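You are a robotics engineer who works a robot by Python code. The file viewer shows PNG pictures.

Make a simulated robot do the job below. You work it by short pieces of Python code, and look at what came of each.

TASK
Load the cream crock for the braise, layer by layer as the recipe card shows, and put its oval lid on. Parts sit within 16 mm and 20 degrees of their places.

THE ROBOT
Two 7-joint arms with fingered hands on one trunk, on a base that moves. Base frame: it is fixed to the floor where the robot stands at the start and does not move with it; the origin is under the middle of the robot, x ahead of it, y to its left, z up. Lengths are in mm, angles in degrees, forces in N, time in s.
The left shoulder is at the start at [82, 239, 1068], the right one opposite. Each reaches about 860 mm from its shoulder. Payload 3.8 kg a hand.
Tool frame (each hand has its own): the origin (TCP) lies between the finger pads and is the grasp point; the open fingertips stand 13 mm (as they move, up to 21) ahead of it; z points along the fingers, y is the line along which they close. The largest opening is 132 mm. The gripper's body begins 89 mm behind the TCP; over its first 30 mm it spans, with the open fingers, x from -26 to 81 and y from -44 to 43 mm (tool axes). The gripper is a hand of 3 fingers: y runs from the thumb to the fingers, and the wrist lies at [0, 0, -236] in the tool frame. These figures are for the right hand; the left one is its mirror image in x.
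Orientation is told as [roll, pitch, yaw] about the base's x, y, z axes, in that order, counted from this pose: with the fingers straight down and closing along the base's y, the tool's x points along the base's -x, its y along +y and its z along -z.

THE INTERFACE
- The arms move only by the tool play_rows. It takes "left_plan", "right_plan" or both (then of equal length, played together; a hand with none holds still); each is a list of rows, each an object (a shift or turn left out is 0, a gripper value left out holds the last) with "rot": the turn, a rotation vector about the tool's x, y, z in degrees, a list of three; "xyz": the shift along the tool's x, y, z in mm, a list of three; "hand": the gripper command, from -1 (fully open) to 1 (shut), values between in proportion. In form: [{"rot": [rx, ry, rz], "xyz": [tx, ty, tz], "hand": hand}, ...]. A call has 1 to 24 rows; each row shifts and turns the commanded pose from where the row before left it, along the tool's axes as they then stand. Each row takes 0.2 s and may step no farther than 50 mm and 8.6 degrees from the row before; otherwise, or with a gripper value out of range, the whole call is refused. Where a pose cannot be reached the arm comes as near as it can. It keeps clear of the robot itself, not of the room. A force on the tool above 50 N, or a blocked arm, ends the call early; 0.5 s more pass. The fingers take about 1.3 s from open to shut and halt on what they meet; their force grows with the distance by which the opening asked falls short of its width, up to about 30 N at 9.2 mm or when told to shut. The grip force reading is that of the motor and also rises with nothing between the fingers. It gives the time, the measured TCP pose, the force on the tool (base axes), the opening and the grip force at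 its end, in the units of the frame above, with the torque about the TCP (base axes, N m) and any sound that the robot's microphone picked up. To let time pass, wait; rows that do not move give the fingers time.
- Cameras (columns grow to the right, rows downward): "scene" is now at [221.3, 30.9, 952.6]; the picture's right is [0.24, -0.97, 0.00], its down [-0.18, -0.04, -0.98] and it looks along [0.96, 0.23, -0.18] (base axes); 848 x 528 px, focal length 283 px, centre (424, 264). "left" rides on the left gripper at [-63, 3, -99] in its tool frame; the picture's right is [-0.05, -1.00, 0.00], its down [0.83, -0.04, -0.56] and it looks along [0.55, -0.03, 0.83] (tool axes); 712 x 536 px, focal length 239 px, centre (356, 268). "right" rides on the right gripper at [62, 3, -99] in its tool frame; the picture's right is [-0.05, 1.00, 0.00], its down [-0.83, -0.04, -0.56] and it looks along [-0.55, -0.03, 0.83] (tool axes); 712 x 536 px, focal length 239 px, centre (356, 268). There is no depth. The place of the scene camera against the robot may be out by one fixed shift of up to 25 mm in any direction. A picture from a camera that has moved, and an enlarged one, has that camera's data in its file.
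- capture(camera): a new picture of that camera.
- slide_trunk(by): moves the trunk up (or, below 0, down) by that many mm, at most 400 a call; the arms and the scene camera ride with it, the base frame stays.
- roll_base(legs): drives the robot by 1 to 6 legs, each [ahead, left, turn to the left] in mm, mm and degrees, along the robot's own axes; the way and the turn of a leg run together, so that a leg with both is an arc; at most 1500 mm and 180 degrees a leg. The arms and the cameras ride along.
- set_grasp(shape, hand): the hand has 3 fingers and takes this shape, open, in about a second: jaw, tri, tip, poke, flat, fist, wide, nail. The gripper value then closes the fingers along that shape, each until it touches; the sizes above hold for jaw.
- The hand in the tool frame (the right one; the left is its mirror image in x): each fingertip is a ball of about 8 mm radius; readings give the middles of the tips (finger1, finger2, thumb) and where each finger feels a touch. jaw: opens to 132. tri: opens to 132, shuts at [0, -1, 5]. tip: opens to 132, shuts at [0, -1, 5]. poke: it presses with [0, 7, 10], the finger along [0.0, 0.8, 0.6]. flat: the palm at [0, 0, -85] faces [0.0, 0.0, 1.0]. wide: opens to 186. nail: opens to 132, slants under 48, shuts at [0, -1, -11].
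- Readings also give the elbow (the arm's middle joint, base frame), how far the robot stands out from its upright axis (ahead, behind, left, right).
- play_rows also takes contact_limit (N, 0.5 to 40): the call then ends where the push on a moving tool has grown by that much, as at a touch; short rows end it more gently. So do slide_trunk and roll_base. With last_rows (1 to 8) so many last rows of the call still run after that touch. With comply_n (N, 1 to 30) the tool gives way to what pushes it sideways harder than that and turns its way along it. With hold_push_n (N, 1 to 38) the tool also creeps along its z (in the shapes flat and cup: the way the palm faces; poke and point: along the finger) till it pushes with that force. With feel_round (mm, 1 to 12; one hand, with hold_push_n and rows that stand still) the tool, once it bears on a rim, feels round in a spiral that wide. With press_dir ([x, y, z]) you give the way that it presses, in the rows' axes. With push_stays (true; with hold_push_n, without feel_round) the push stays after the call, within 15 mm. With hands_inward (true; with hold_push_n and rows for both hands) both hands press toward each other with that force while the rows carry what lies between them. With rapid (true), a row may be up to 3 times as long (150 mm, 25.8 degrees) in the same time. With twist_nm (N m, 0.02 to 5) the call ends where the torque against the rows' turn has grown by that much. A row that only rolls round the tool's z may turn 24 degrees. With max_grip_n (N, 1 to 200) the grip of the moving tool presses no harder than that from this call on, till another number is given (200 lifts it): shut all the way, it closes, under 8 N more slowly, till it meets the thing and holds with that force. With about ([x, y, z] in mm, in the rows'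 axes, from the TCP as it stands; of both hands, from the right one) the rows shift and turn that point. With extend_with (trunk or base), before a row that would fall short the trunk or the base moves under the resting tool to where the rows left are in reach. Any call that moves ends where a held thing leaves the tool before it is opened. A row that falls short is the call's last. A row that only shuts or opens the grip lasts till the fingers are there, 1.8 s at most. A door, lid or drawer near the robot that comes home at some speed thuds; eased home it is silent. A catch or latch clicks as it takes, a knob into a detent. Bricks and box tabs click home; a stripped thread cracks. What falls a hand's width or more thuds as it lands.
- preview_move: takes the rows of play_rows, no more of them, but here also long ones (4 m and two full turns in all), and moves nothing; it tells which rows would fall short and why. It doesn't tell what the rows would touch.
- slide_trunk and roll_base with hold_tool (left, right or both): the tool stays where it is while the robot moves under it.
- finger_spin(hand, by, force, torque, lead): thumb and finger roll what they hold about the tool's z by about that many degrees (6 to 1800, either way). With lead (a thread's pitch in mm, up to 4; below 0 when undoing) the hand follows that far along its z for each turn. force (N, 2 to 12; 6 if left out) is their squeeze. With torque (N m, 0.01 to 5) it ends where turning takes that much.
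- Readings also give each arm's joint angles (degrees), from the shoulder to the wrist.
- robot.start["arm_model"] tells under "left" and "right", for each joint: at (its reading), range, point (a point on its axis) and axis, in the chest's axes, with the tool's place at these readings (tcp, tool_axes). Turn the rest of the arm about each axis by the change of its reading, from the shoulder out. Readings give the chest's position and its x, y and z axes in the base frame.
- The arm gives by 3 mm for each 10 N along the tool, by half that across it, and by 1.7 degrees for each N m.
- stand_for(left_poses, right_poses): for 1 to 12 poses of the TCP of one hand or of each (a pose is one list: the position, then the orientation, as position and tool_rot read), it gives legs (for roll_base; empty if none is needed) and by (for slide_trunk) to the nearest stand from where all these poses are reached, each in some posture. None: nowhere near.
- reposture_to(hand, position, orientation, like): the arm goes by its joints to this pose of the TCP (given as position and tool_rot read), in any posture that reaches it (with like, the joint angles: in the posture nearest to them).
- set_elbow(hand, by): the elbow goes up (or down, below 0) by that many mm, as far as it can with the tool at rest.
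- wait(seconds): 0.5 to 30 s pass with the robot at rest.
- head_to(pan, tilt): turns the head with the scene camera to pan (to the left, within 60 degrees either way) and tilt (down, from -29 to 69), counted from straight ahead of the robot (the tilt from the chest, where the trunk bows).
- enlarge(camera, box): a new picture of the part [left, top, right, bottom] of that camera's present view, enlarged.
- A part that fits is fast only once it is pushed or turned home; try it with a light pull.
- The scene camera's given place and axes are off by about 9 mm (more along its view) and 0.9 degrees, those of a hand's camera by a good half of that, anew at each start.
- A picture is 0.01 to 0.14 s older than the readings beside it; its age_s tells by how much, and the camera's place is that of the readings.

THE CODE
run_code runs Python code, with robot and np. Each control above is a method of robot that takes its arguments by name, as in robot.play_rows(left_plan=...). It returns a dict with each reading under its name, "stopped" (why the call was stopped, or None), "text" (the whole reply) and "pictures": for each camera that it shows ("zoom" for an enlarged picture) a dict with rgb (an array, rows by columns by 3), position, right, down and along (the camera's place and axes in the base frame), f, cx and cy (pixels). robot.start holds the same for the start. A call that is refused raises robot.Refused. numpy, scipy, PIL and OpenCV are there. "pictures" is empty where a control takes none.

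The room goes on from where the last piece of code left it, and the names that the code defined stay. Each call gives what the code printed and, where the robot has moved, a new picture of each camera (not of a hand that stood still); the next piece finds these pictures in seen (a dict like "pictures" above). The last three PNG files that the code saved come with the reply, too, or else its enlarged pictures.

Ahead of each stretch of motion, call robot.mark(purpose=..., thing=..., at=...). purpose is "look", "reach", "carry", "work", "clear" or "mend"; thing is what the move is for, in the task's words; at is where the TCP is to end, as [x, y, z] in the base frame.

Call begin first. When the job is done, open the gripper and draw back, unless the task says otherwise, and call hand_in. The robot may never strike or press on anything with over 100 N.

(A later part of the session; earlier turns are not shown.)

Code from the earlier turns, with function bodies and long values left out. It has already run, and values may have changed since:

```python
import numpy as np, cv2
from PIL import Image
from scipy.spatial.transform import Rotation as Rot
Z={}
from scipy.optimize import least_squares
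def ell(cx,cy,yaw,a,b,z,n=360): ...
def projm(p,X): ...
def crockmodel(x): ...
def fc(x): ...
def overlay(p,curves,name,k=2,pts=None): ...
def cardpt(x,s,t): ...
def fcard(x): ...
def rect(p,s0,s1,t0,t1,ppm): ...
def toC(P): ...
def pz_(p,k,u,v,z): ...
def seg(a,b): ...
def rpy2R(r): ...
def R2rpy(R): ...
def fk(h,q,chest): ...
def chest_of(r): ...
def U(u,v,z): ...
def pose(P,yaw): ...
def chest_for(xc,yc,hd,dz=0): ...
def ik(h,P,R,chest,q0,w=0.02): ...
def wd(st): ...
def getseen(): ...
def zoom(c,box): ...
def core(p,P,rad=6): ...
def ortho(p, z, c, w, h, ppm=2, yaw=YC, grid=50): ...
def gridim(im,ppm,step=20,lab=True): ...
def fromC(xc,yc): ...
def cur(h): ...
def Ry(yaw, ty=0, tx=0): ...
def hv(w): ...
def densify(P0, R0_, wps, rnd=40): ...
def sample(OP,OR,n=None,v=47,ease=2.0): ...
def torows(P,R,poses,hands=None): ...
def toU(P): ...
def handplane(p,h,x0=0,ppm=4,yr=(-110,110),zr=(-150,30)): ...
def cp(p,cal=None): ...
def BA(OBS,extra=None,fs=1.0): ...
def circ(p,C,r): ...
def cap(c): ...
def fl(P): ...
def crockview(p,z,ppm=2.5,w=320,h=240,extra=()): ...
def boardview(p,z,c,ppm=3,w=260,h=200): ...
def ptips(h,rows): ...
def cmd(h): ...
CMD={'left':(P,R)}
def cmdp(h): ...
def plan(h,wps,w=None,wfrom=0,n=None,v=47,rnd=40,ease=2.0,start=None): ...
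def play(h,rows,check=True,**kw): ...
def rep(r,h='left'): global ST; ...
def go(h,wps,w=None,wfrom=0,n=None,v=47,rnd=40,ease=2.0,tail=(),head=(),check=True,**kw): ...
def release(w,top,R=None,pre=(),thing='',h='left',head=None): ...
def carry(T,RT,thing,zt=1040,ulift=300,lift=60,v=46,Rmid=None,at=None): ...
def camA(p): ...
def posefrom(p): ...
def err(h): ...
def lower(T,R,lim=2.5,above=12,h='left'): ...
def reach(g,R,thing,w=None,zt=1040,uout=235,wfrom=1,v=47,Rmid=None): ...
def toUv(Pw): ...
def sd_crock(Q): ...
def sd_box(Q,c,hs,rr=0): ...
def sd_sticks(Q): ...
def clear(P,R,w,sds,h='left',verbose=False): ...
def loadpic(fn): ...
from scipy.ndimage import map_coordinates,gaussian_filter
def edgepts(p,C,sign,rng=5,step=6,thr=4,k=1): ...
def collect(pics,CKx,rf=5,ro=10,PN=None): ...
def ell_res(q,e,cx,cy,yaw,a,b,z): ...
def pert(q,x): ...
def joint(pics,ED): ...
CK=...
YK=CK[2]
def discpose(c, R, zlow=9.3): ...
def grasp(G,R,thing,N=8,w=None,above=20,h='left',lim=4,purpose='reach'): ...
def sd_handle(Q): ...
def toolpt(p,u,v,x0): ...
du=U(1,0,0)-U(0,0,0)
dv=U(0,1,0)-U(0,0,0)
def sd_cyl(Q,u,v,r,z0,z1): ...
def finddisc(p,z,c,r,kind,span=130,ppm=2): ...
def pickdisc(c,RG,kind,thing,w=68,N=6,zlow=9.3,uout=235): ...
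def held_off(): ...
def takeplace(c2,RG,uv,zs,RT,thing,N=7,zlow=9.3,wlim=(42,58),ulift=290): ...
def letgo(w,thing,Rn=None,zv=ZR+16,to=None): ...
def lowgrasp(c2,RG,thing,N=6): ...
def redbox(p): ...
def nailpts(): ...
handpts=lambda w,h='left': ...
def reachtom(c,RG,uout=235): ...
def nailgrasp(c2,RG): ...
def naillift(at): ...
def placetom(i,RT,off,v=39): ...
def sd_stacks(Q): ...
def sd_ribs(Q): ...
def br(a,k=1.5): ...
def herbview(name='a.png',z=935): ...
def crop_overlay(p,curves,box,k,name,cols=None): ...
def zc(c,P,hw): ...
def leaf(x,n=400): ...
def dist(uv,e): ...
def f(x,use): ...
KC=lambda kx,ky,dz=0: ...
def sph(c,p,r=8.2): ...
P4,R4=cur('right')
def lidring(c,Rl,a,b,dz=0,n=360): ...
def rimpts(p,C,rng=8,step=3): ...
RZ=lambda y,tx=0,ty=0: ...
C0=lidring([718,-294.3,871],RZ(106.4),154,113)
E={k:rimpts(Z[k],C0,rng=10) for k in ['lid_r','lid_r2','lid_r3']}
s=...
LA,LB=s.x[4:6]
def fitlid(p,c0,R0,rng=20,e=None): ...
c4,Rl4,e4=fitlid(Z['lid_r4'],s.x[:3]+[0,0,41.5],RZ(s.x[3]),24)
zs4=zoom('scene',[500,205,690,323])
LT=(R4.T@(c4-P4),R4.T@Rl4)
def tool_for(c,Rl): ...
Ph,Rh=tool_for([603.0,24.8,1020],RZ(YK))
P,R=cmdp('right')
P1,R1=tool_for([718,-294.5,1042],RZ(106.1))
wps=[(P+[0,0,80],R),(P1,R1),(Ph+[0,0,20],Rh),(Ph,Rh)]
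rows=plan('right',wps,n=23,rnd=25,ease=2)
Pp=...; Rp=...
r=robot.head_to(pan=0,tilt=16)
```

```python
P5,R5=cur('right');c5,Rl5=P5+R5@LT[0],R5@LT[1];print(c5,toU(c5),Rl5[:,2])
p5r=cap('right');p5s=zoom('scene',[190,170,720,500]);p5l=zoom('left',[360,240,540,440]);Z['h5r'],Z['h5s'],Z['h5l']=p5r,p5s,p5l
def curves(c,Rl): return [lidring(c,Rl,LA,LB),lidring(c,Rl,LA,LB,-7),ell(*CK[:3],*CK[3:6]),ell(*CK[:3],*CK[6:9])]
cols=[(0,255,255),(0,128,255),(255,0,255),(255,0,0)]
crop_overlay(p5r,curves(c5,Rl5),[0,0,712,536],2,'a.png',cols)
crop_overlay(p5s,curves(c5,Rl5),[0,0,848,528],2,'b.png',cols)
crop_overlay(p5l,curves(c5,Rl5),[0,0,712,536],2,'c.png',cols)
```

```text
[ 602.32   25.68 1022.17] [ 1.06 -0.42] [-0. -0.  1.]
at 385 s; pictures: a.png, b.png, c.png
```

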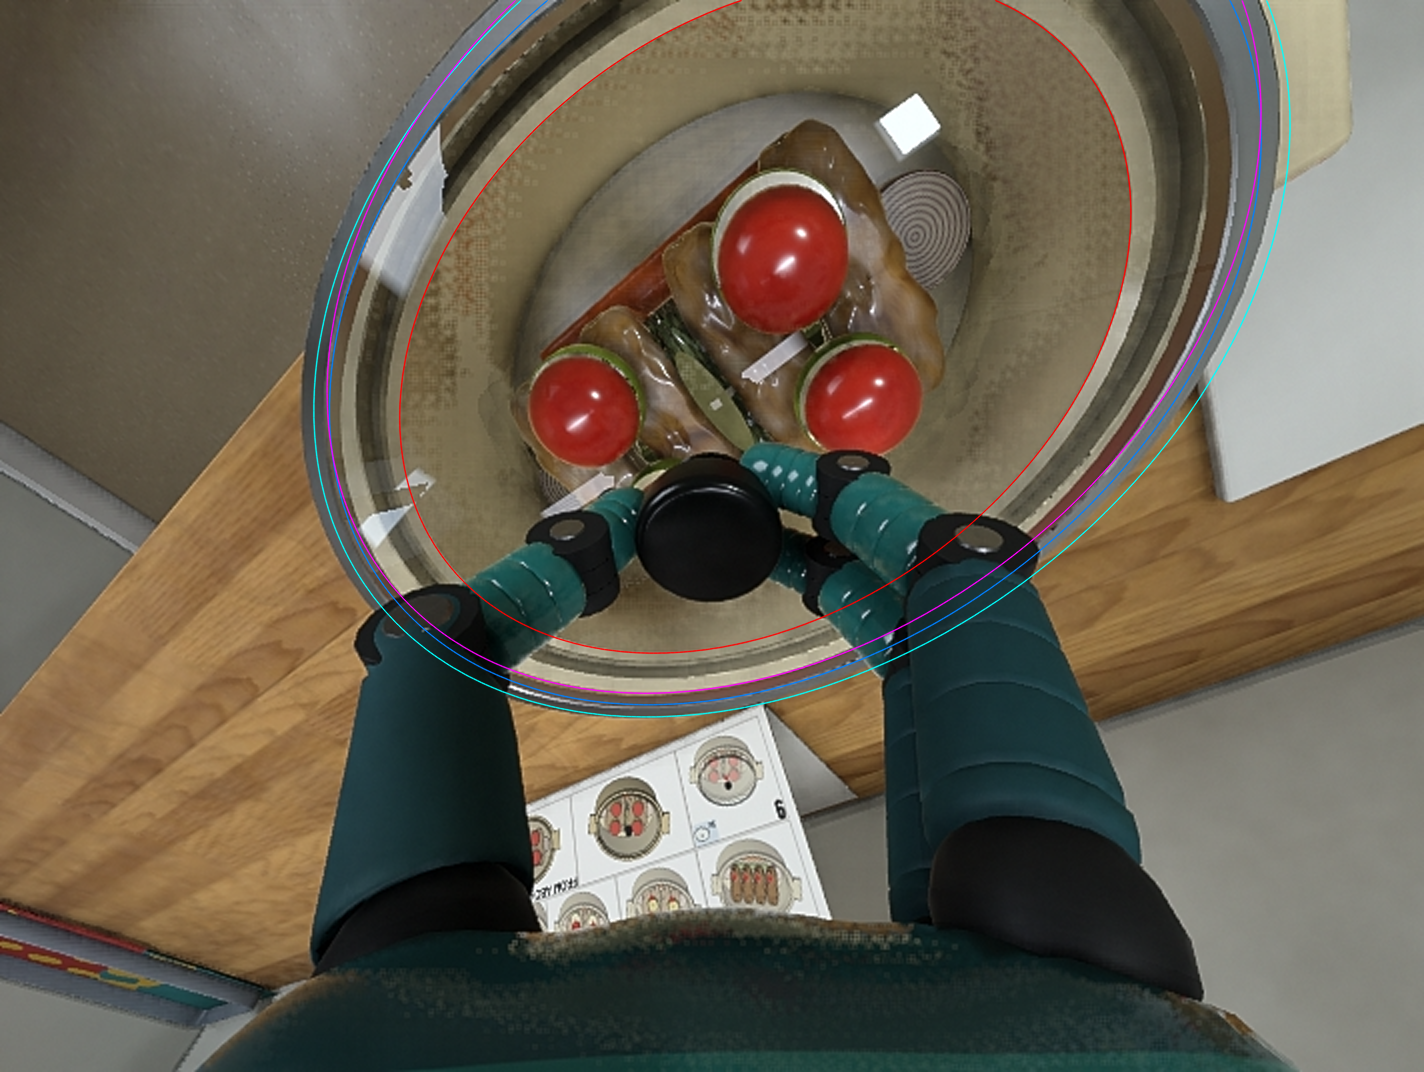

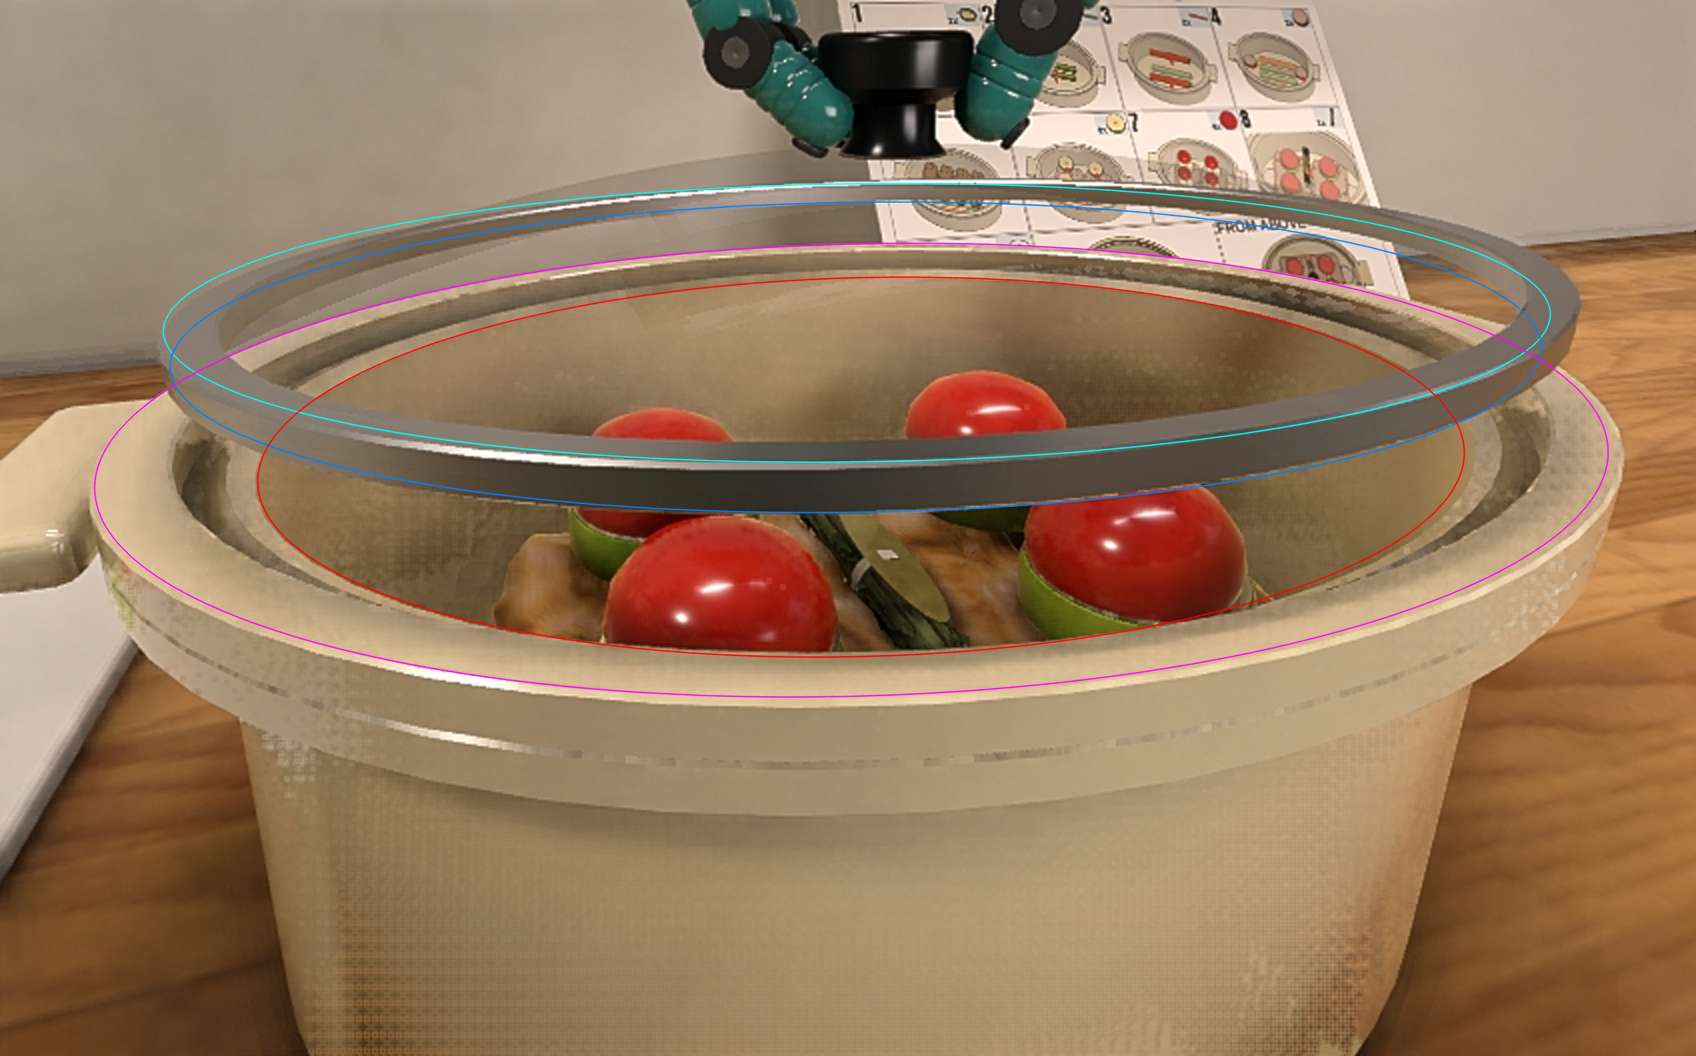

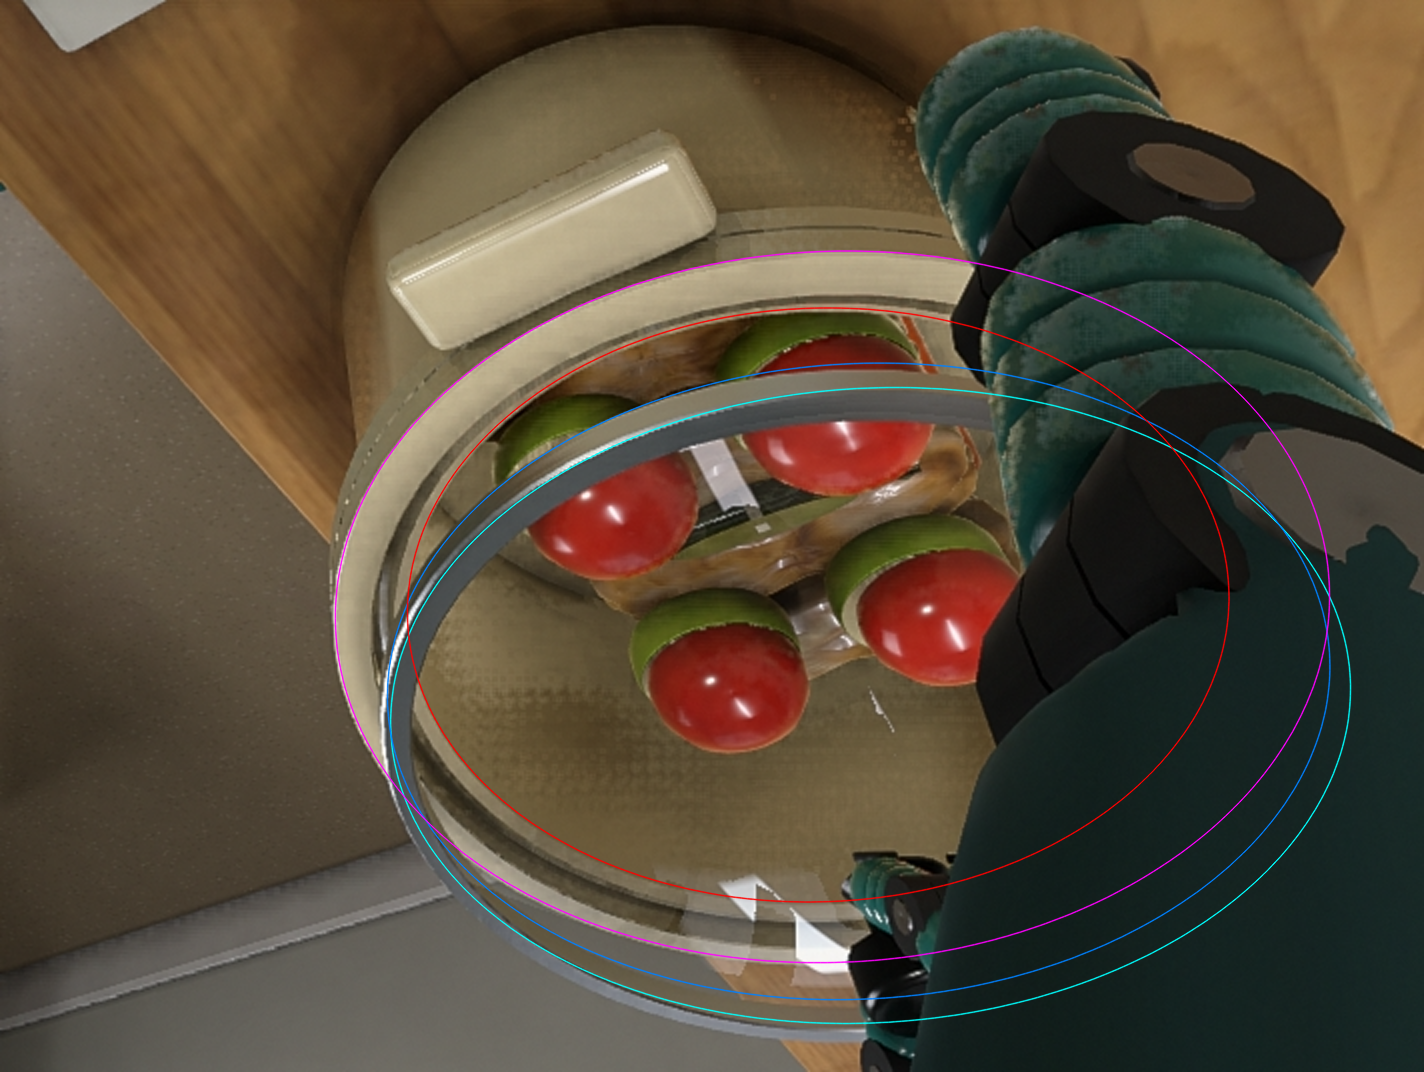

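```python
def snap(p,C,keep,rng=4,step=3,thr=3):
    q=cp(p) if 'cal' not in p else p;rgb=gaussian_filter(p['rgb'].astype(float),(.7,.7,0));H,W=rgb.shape[:2]
    uv=projm(q,C);out=[]
    for i in range(0,len(C)-1,step):
        u,v=uv[i]
        if not(rng+2<u<W-rng-2 and rng+2<v<H-rng-2) or not keep(u*2,v*2): continue
        t=uv[i+1]-uv[i];n=np.array([t[1],-t[0]])/np.linalg.norm(t)
        ss=np.arange(-rng,rng+.01,.25);X=[v+ss*n[1]-.5,u+ss*n[0]-.5]
        pr=np.array([map_coordinates(rgb[...,k],X,order=1) for k in range(3)]);d=np.linalg.norm(np.gradient(pr,.25,axis=1),axis=0);j=d.argmax()
        if d[j]>thr and 0<j<len(ss)-1: out.append(uv[i]+ss[j]*n)
    return np.array(out).reshape(-1,2)
man={'r':[('lt',[(497,0),(440,60),(390,128),(345,210),(315,300),(303,380),(305,460),(322,535),(352,595),(520,701),(600,716),(700,715),(800,697),(1100,503),(1170,420),(1230,320),(1268,220),(1281,110),(1275,50),(1263,0)])],
's':[('lt',[(162,335),(200,297),(300,255),(450,217),(600,194),(800,181),(1000,181),(1200,191),(1400,216),(1500,243),(1570,282)]),('lb',[(180,405),(260,452),(400,490),(600,511),(800,514),(1000,504),(1200,480),(1400,436),(1520,390)])],
'l':[('lt',[(388,780),(410,845),(450,897),(520,952),(600,993),(700,1025),(780,1038),(850,1041)]),('lb',[(960,373),(880,369),(800,373),(700,392),(600,428),(520,478),(450,545)])]}
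PV={'r':p5r,'s':p5s,'l':p5l}
def camx(k,d):
    q=cp(PV[k]);A=np.array([q['right'],q['down'],q['along']]).T;A=Rot.from_rotvec(np.radians(d[3:])).as_matrix()@A
    q=dict(q);q['position']=q['position']+d[:3];q['right'],q['down'],q['along']=A.T;q['cal']=1;return q
def cl(C): return np.r_[C,C[:1]]
def model(x):
    c=c5+x[:3];Rl=Rot.from_rotvec(np.radians(x[3:6])).as_matrix()@Rl5
    return dict(lt=lidring(c,Rl,LA+x[6],LB+x[7],-0.3),lb=lidring(c,Rl,LA+x[6],LB+x[7],-6.3+x[8]),co=cl(ell(*CK[:3],*CK[3:6])),ci=cl(ell(*CK[:3],*CK[6:9]))),c,Rl
keep={'r':{'lt':lambda u,v:not(345<u<515 and v>580) and not(870<u<1050 and v>500),'ci':lambda u,v:not(440<u<560 and v>550) and not(820<u<1010 and v>480) and not(u<440 and 450<v<520)},
's':{'lt':lambda u,v:v<300 and not(450<u<1400 and False),'lb':lambda u,v:v>400,'co':lambda u,v:(v<330 and 330<u<1480) or (v>400 and v<500),'ci':lambda u,v:v<330 or (460<v<600 and (u<400 or u>1370))},
'l':{'lt':lambda u,v:v>790 and u<850,'lb':lambda u,v:v<560 and u<960,'co':lambda u,v:(u<950 and v<420) or (u<380 and 650<v<760) or (500<u<680 and v>850),'ci':lambda u,v:(u<930 and v<550) or (430<u<700 and v>700)}}
x=np.zeros(27);obs=[(k,n,np.array(e)/2.) for k in man for n,e in man[k]]
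sig=np.r_[10,10,10,5,5,5,1,1,1,[1.5]*3,[.3]*3,[3]*3,[.5]*3,[1]*3,[.2]*3]
def res(x,obs):
    M=model(x)[0];Q={k:camx(k,x[9+6*i:15+6*i]) for i,k in enumerate('rsl')}
    return np.r_[np.concatenate([dist(projm(Q[k],M[n]),e)/2 for k,n,e in obs if len(e)]),x/sig]
for it,rg in enumerate([6,4,3]):
    M=model(x)[0];Q={k:camx(k,x[9+6*i:15+6*i]) for i,k in enumerate('rsl')}
    ob=[(k,n,snap(Q[k],M[n],f_,rng=rg)) for k in keep for n,f_ in keep[k].items() if it>0 or n[0]=='c']+(obs if it==0 else [])
    s=least_squares(res,x,args=(ob,),loss='soft_l1',f_scale=.7);x=s.x
    M,c6,Rl6=model(x);print(x.round(2),'\n',toU(c6),c6[2],'tilt u,v',np.degrees(Rl6[:2,2]@du[:2]),np.degrees(Rl6[:2,2]@dv[:2]),'yaw',np.degrees(np.arctan2(Rl6[1,0],Rl6[0,0])),np.median(np.abs(s.fun)))
Q={k:camx(k,x[9+6*i:15+6*i]) for i,k in enumerate('rsl')}
for k,nm in zip('rsl',['a','b','c']):
    a=cv2.resize(PV[k]['rgb'],None,fx=2,fy=2,interpolation=cv2.INTER_CUBIC).copy()
    for n,col in zip(['lt','lb','co','ci'],cols): cv2.polylines(a,[(projm(Q[k],M[n])*16).astype(np.int32)],True,col,1,cv2.LINE_AA,3)
    for kk,n,e in ob:
        if kk==k:
            for u,v in e: cv2.circle(a,(int(u*2),int(v*2)),2,(255,255,0),-1)
    Image.fromarray(a).save(nm+'.png')
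```

```text
[-2.09 -0.84  1.12 -1.02  0.41  0.76 -0.46 -0.26 -0.23 -0.17 -0.2  -1.26
  0.24  0.12 -0.5   1.87  0.34  0.2   0.    0.23  0.08  0.14 -0.41 -0.56
  0.06 -0.01  0.01] 
 [ 0.83 -2.66] 1023.2902120823521 tilt u,v 0.6708776859141179 0.5687033452036654 yaw 17.113976226162855 0.4429533271777019
[-2.33 -1.04  1.02 -0.98  0.52  0.39 -0.29 -0.55 -0.79  0.14  0.25 -0.55
  0.    0.21 -0.39  1.99  0.1  -0.4   0.16  0.1   0.12  0.38 -0.23 -0.32
  0.08  0.08  0.02] 
 [ 0.71 -2.95] 1023.1896142232263 tilt u,v 0.602299007172107 0.6667403600005206 yaw 16.745484472894915 0.3054630791854944
[-1.9  -1.39  1.3  -0.97  0.41  0.75  0.06 -0.22 -1.09 -0.05  0.06 -0.04
 -0.1   0.07 -0.03  1.61 -0.3  -0.98  0.14 -0.14  0.21  0.27 -0.2  -0.37
  0.08  0.05  0.01] 
 [ 0.26 -2.63] 1023.4694649603135 tilt u,v 0.6244706742543933 0.5543637574315178 yaw 17.108725684842536 0.1927588289538289
at 385 s; pictures: a.png, b.png, c.png
```

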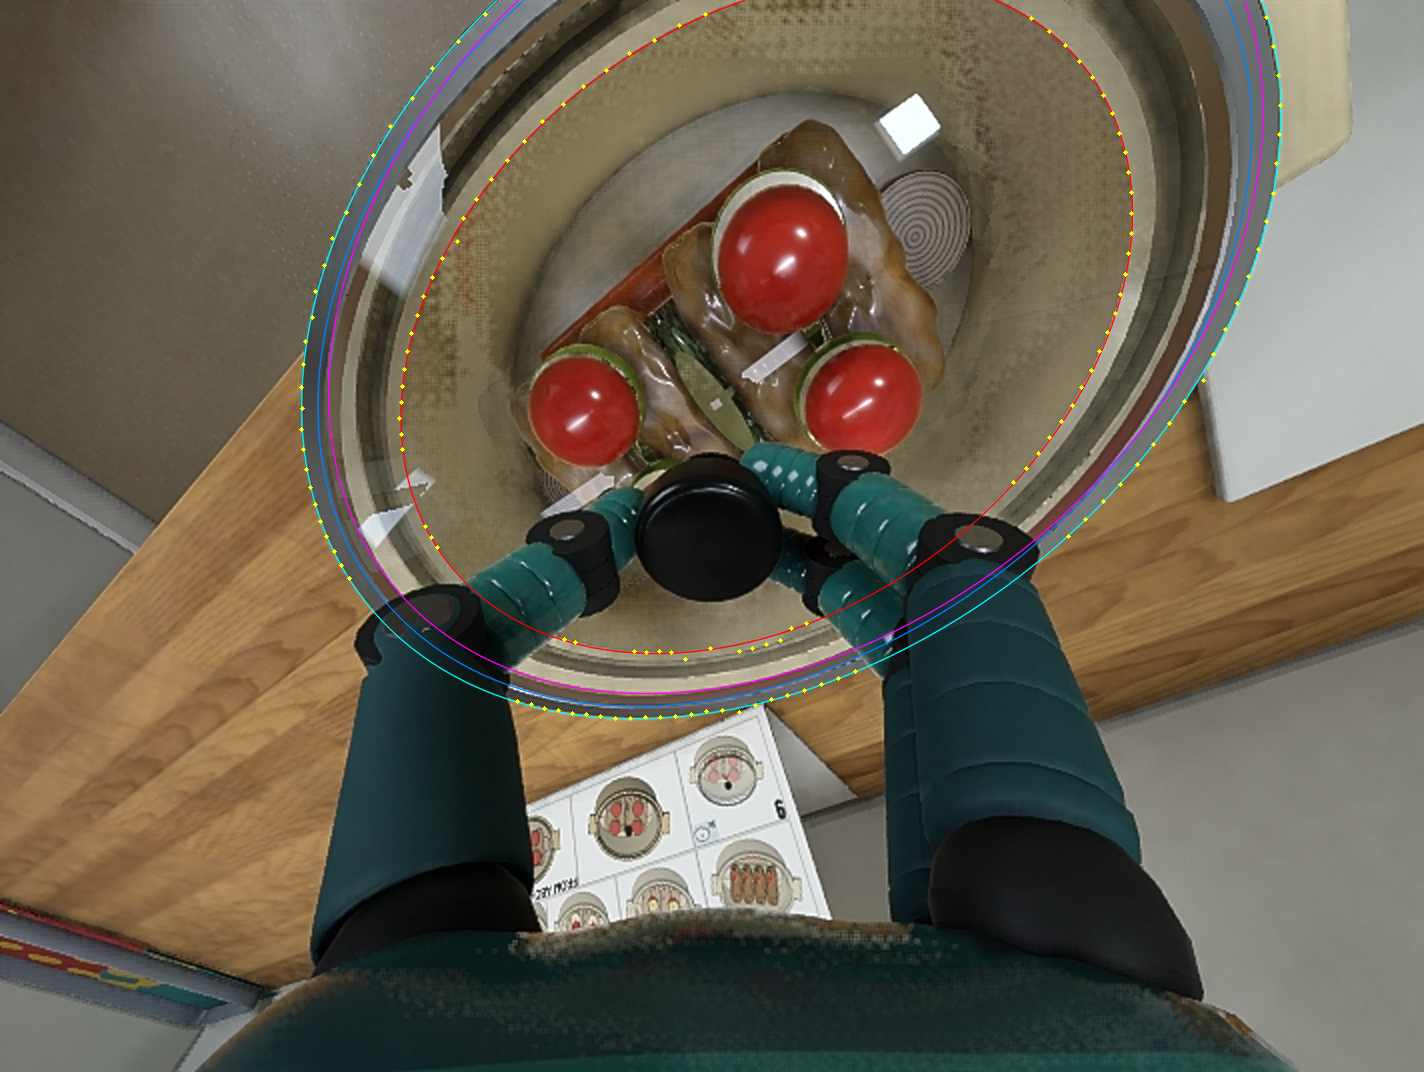

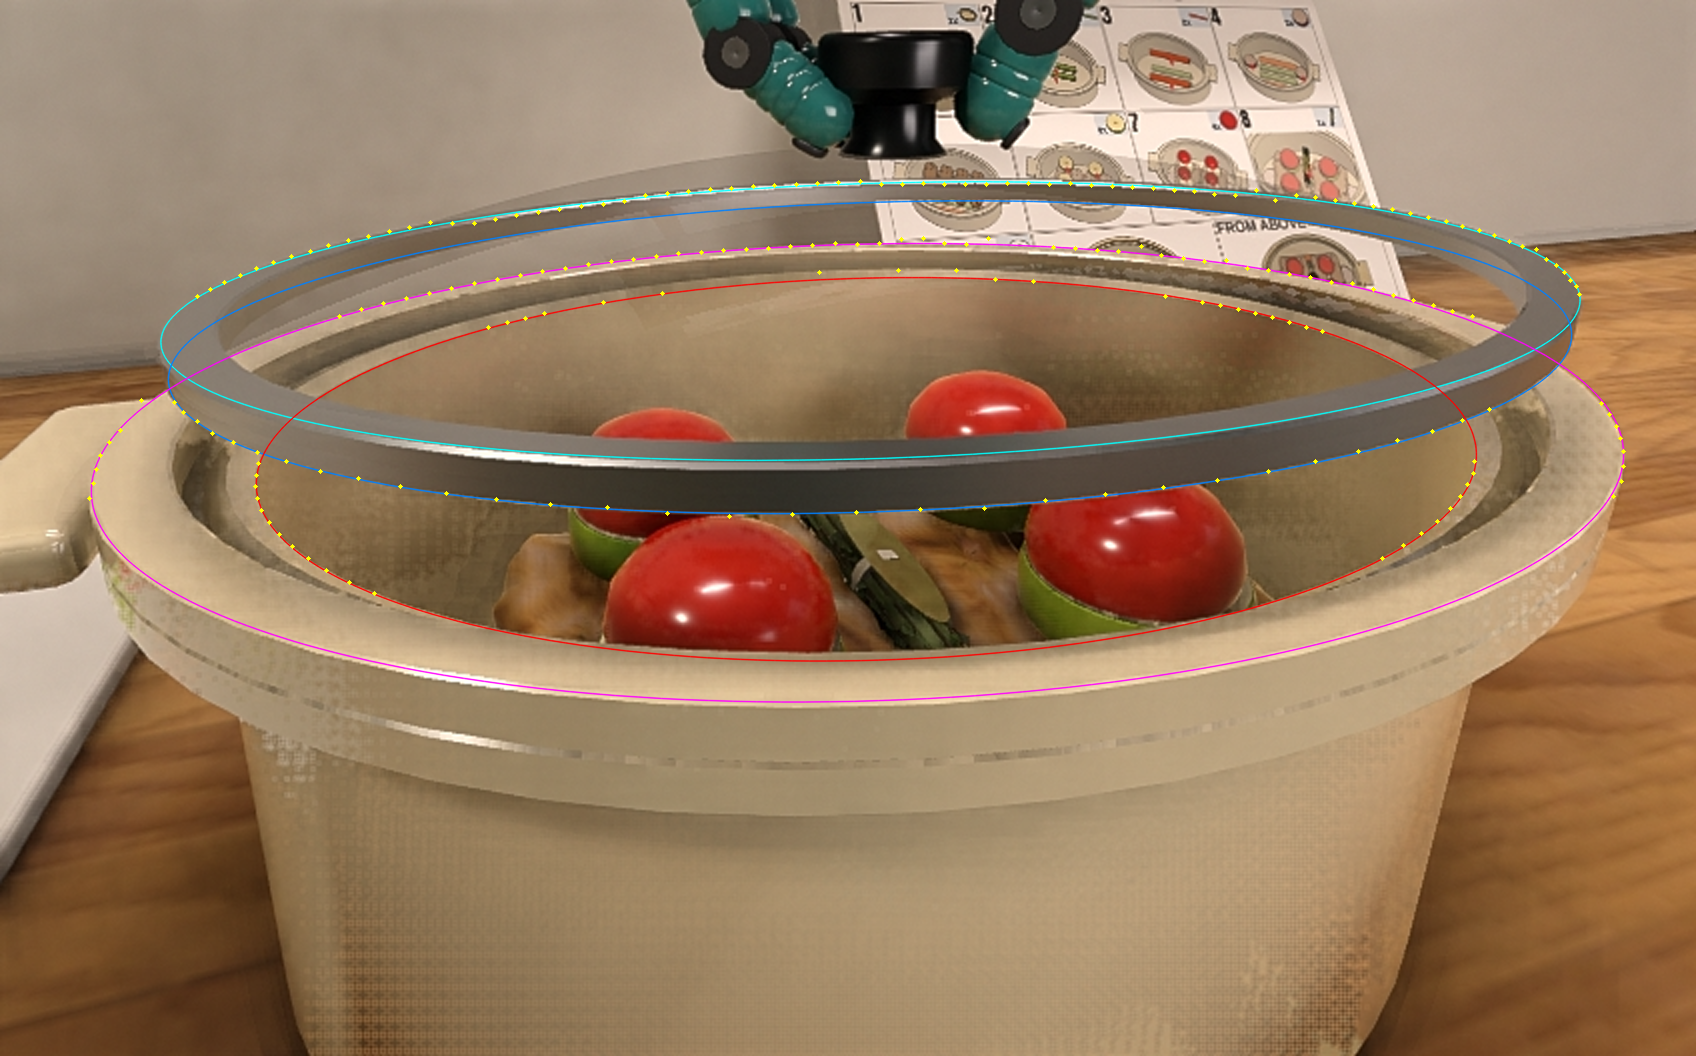

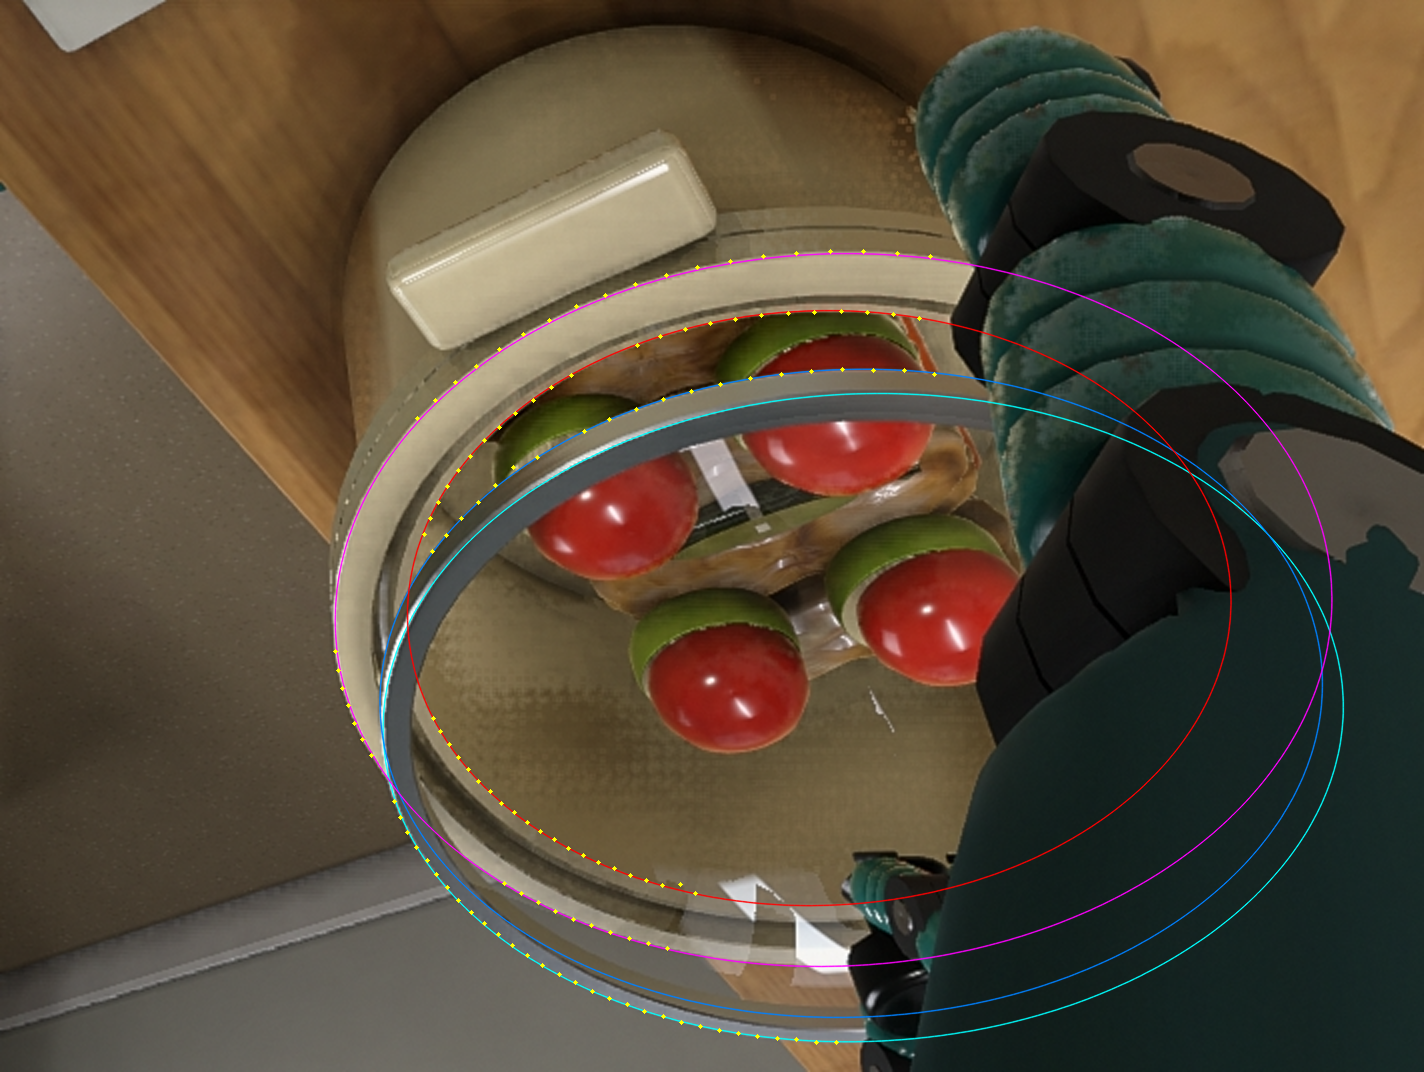

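```python
LT=(R5.T@(c6-P5),R5.T@Rl6)
Pa,Ra=tool_for([603.03,24.78,1012],RZ(YK));Pb,Rb=tool_for([603.03,24.78,991.5],RZ(YK));print(Pa,Pb,R2rpy(Rb))
robot.mark(purpose='carry',thing='oval lid',at=fl(Pb+[0,0,3]))
r=go('right',[(Pa,Ra),(Pb,Rb)],v=3.5,rnd=4,ease=1,contact_limit=4.5)
P7,R7=cur('right');c7,Rl7=P7+R7@LT[0],R7@LT[1];print(toU(c7),c7[2],Rl7[:,2],r['right_torque'],r['stopped'])
```

```text
[ 602.49   25.32 1047.64] [ 602.49   25.32 1027.14] [ -1.57   1.19 -18.37]
t 388.2 pos [602.7, 25.2, 1030.2] uv [ 0.5 -0.2] rot [-1.3, 1.3, -18.3] F [0.3, -0.3, -6.2] w 23.5 g 20.1 q [103  40 -78  91 103 -90   0] touch [[9.2, 13.9, 5.1], [-8.5, 14.0, 1.0], [0.9, -16.9, -1.2]]
   stopped in row 10 (right hand): the force on the tool changed by as much as was asked; the commanded pose now lies on the row's line, as far along as the tool g
[-0.    0.21] 994.5595428298772 [ 0.   -0.01  1.  ] [0.07, 0.04, 0.04] stopped in row 10 (right hand): the force on the tool changed by as much as was asked; the commanded pose now lies on the row's line, as far along as the tool got
at 388 s; pictures: scene, right
```

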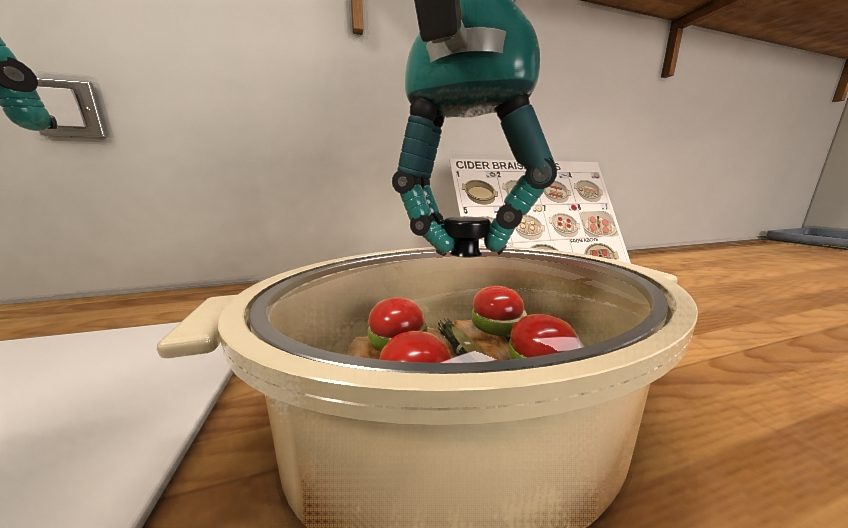

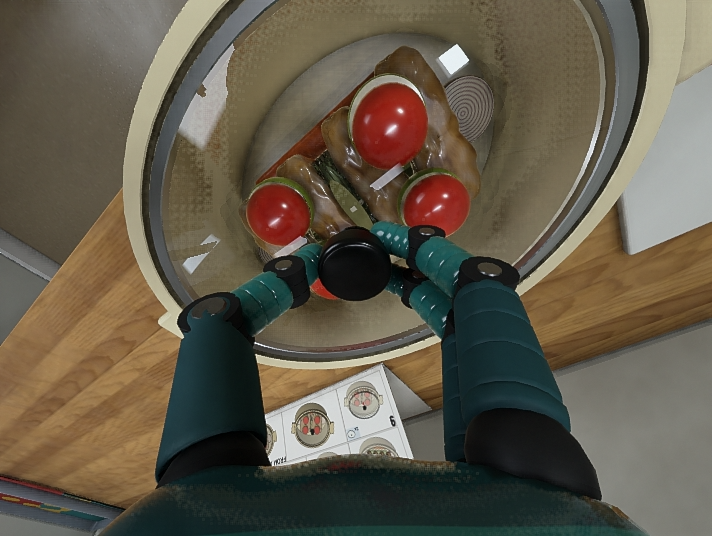

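```python
CMD['right']=None;P,R=cmdp('right');print(P)
T=U(-230,-30,1170)
robot.mark(purpose='clear',thing='oval lid',at=fl(T))
rows=[dict(xyz=[0,0,1.0]),dict(hand=hv(66))]
mv=plan('right',[(P+[0,0,70],R),(T,Ry(15))],w=132,wfrom=2,v=42,rnd=30,start=(P+R@[0,0,1.0],R))
print([np.round(x['xyz']).tolist() for x in mv])
r=play('right',rows+mv)
print([l for l in r['text'].split('\n') if 'sound' in l or 'hear' in l])
```

```text
[ 601.96   24.63 1030.17]
[[0.0, -0.0, -16.0], [0.0, -2.0, -33.0], [-11.0, -24.0, -29.0], [-16.0, -36.0, -11.0], [-12.0, -38.0, -11.0], [-8.0, -39.0, -11.0], [-4.0, -39.0, -12.0], [-0.0, -32.0, -9.0], [1.0, -16.0, -5.0]]
t 392.5 pos [636.8, -202.9, 1169.7] uv [-228.   -31.6] rot [-0.2, -0.2, 15.0] F [-0.3, -0.4, -0.2] w 131.6 g 0.0 q [ 107   68  -72   84  108 -106  -63] touch None
[]
at 393 s; pictures: scene, right
```

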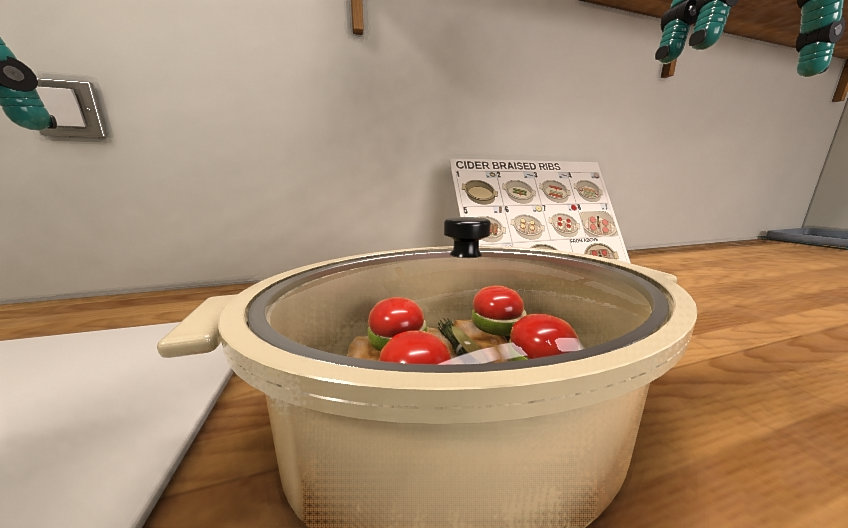

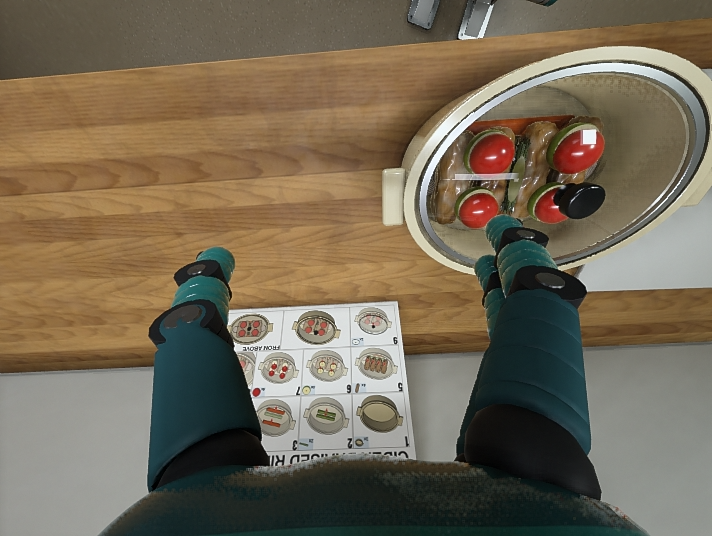

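```python
f_s=zoom('scene',[200,190,720,430]);f_r=zoom('right',[390,35,712,280]);f_l=zoom('left',[360,260,540,430])
cS=np.array([603.03,24.78,994.7]);RS=RZ(YK)
cv_=[lidring(cS,RS,LA,LB),ell(603.03,24.78,0,17.8,17.8,994.7+49),ell(603.03,24.78,0,17.8,17.8,994.7+38.5)]
crop_overlay(f_s,cv_,[0,0,848,528],2,'a.png');crop_overlay(f_r,cv_,[0,0,712,536],2,'b.png');crop_overlay(f_l,cv_,[0,0,712,536],2,'c.png')
```

```text
at 393 s; pictures: a.png, b.png, c.png
```

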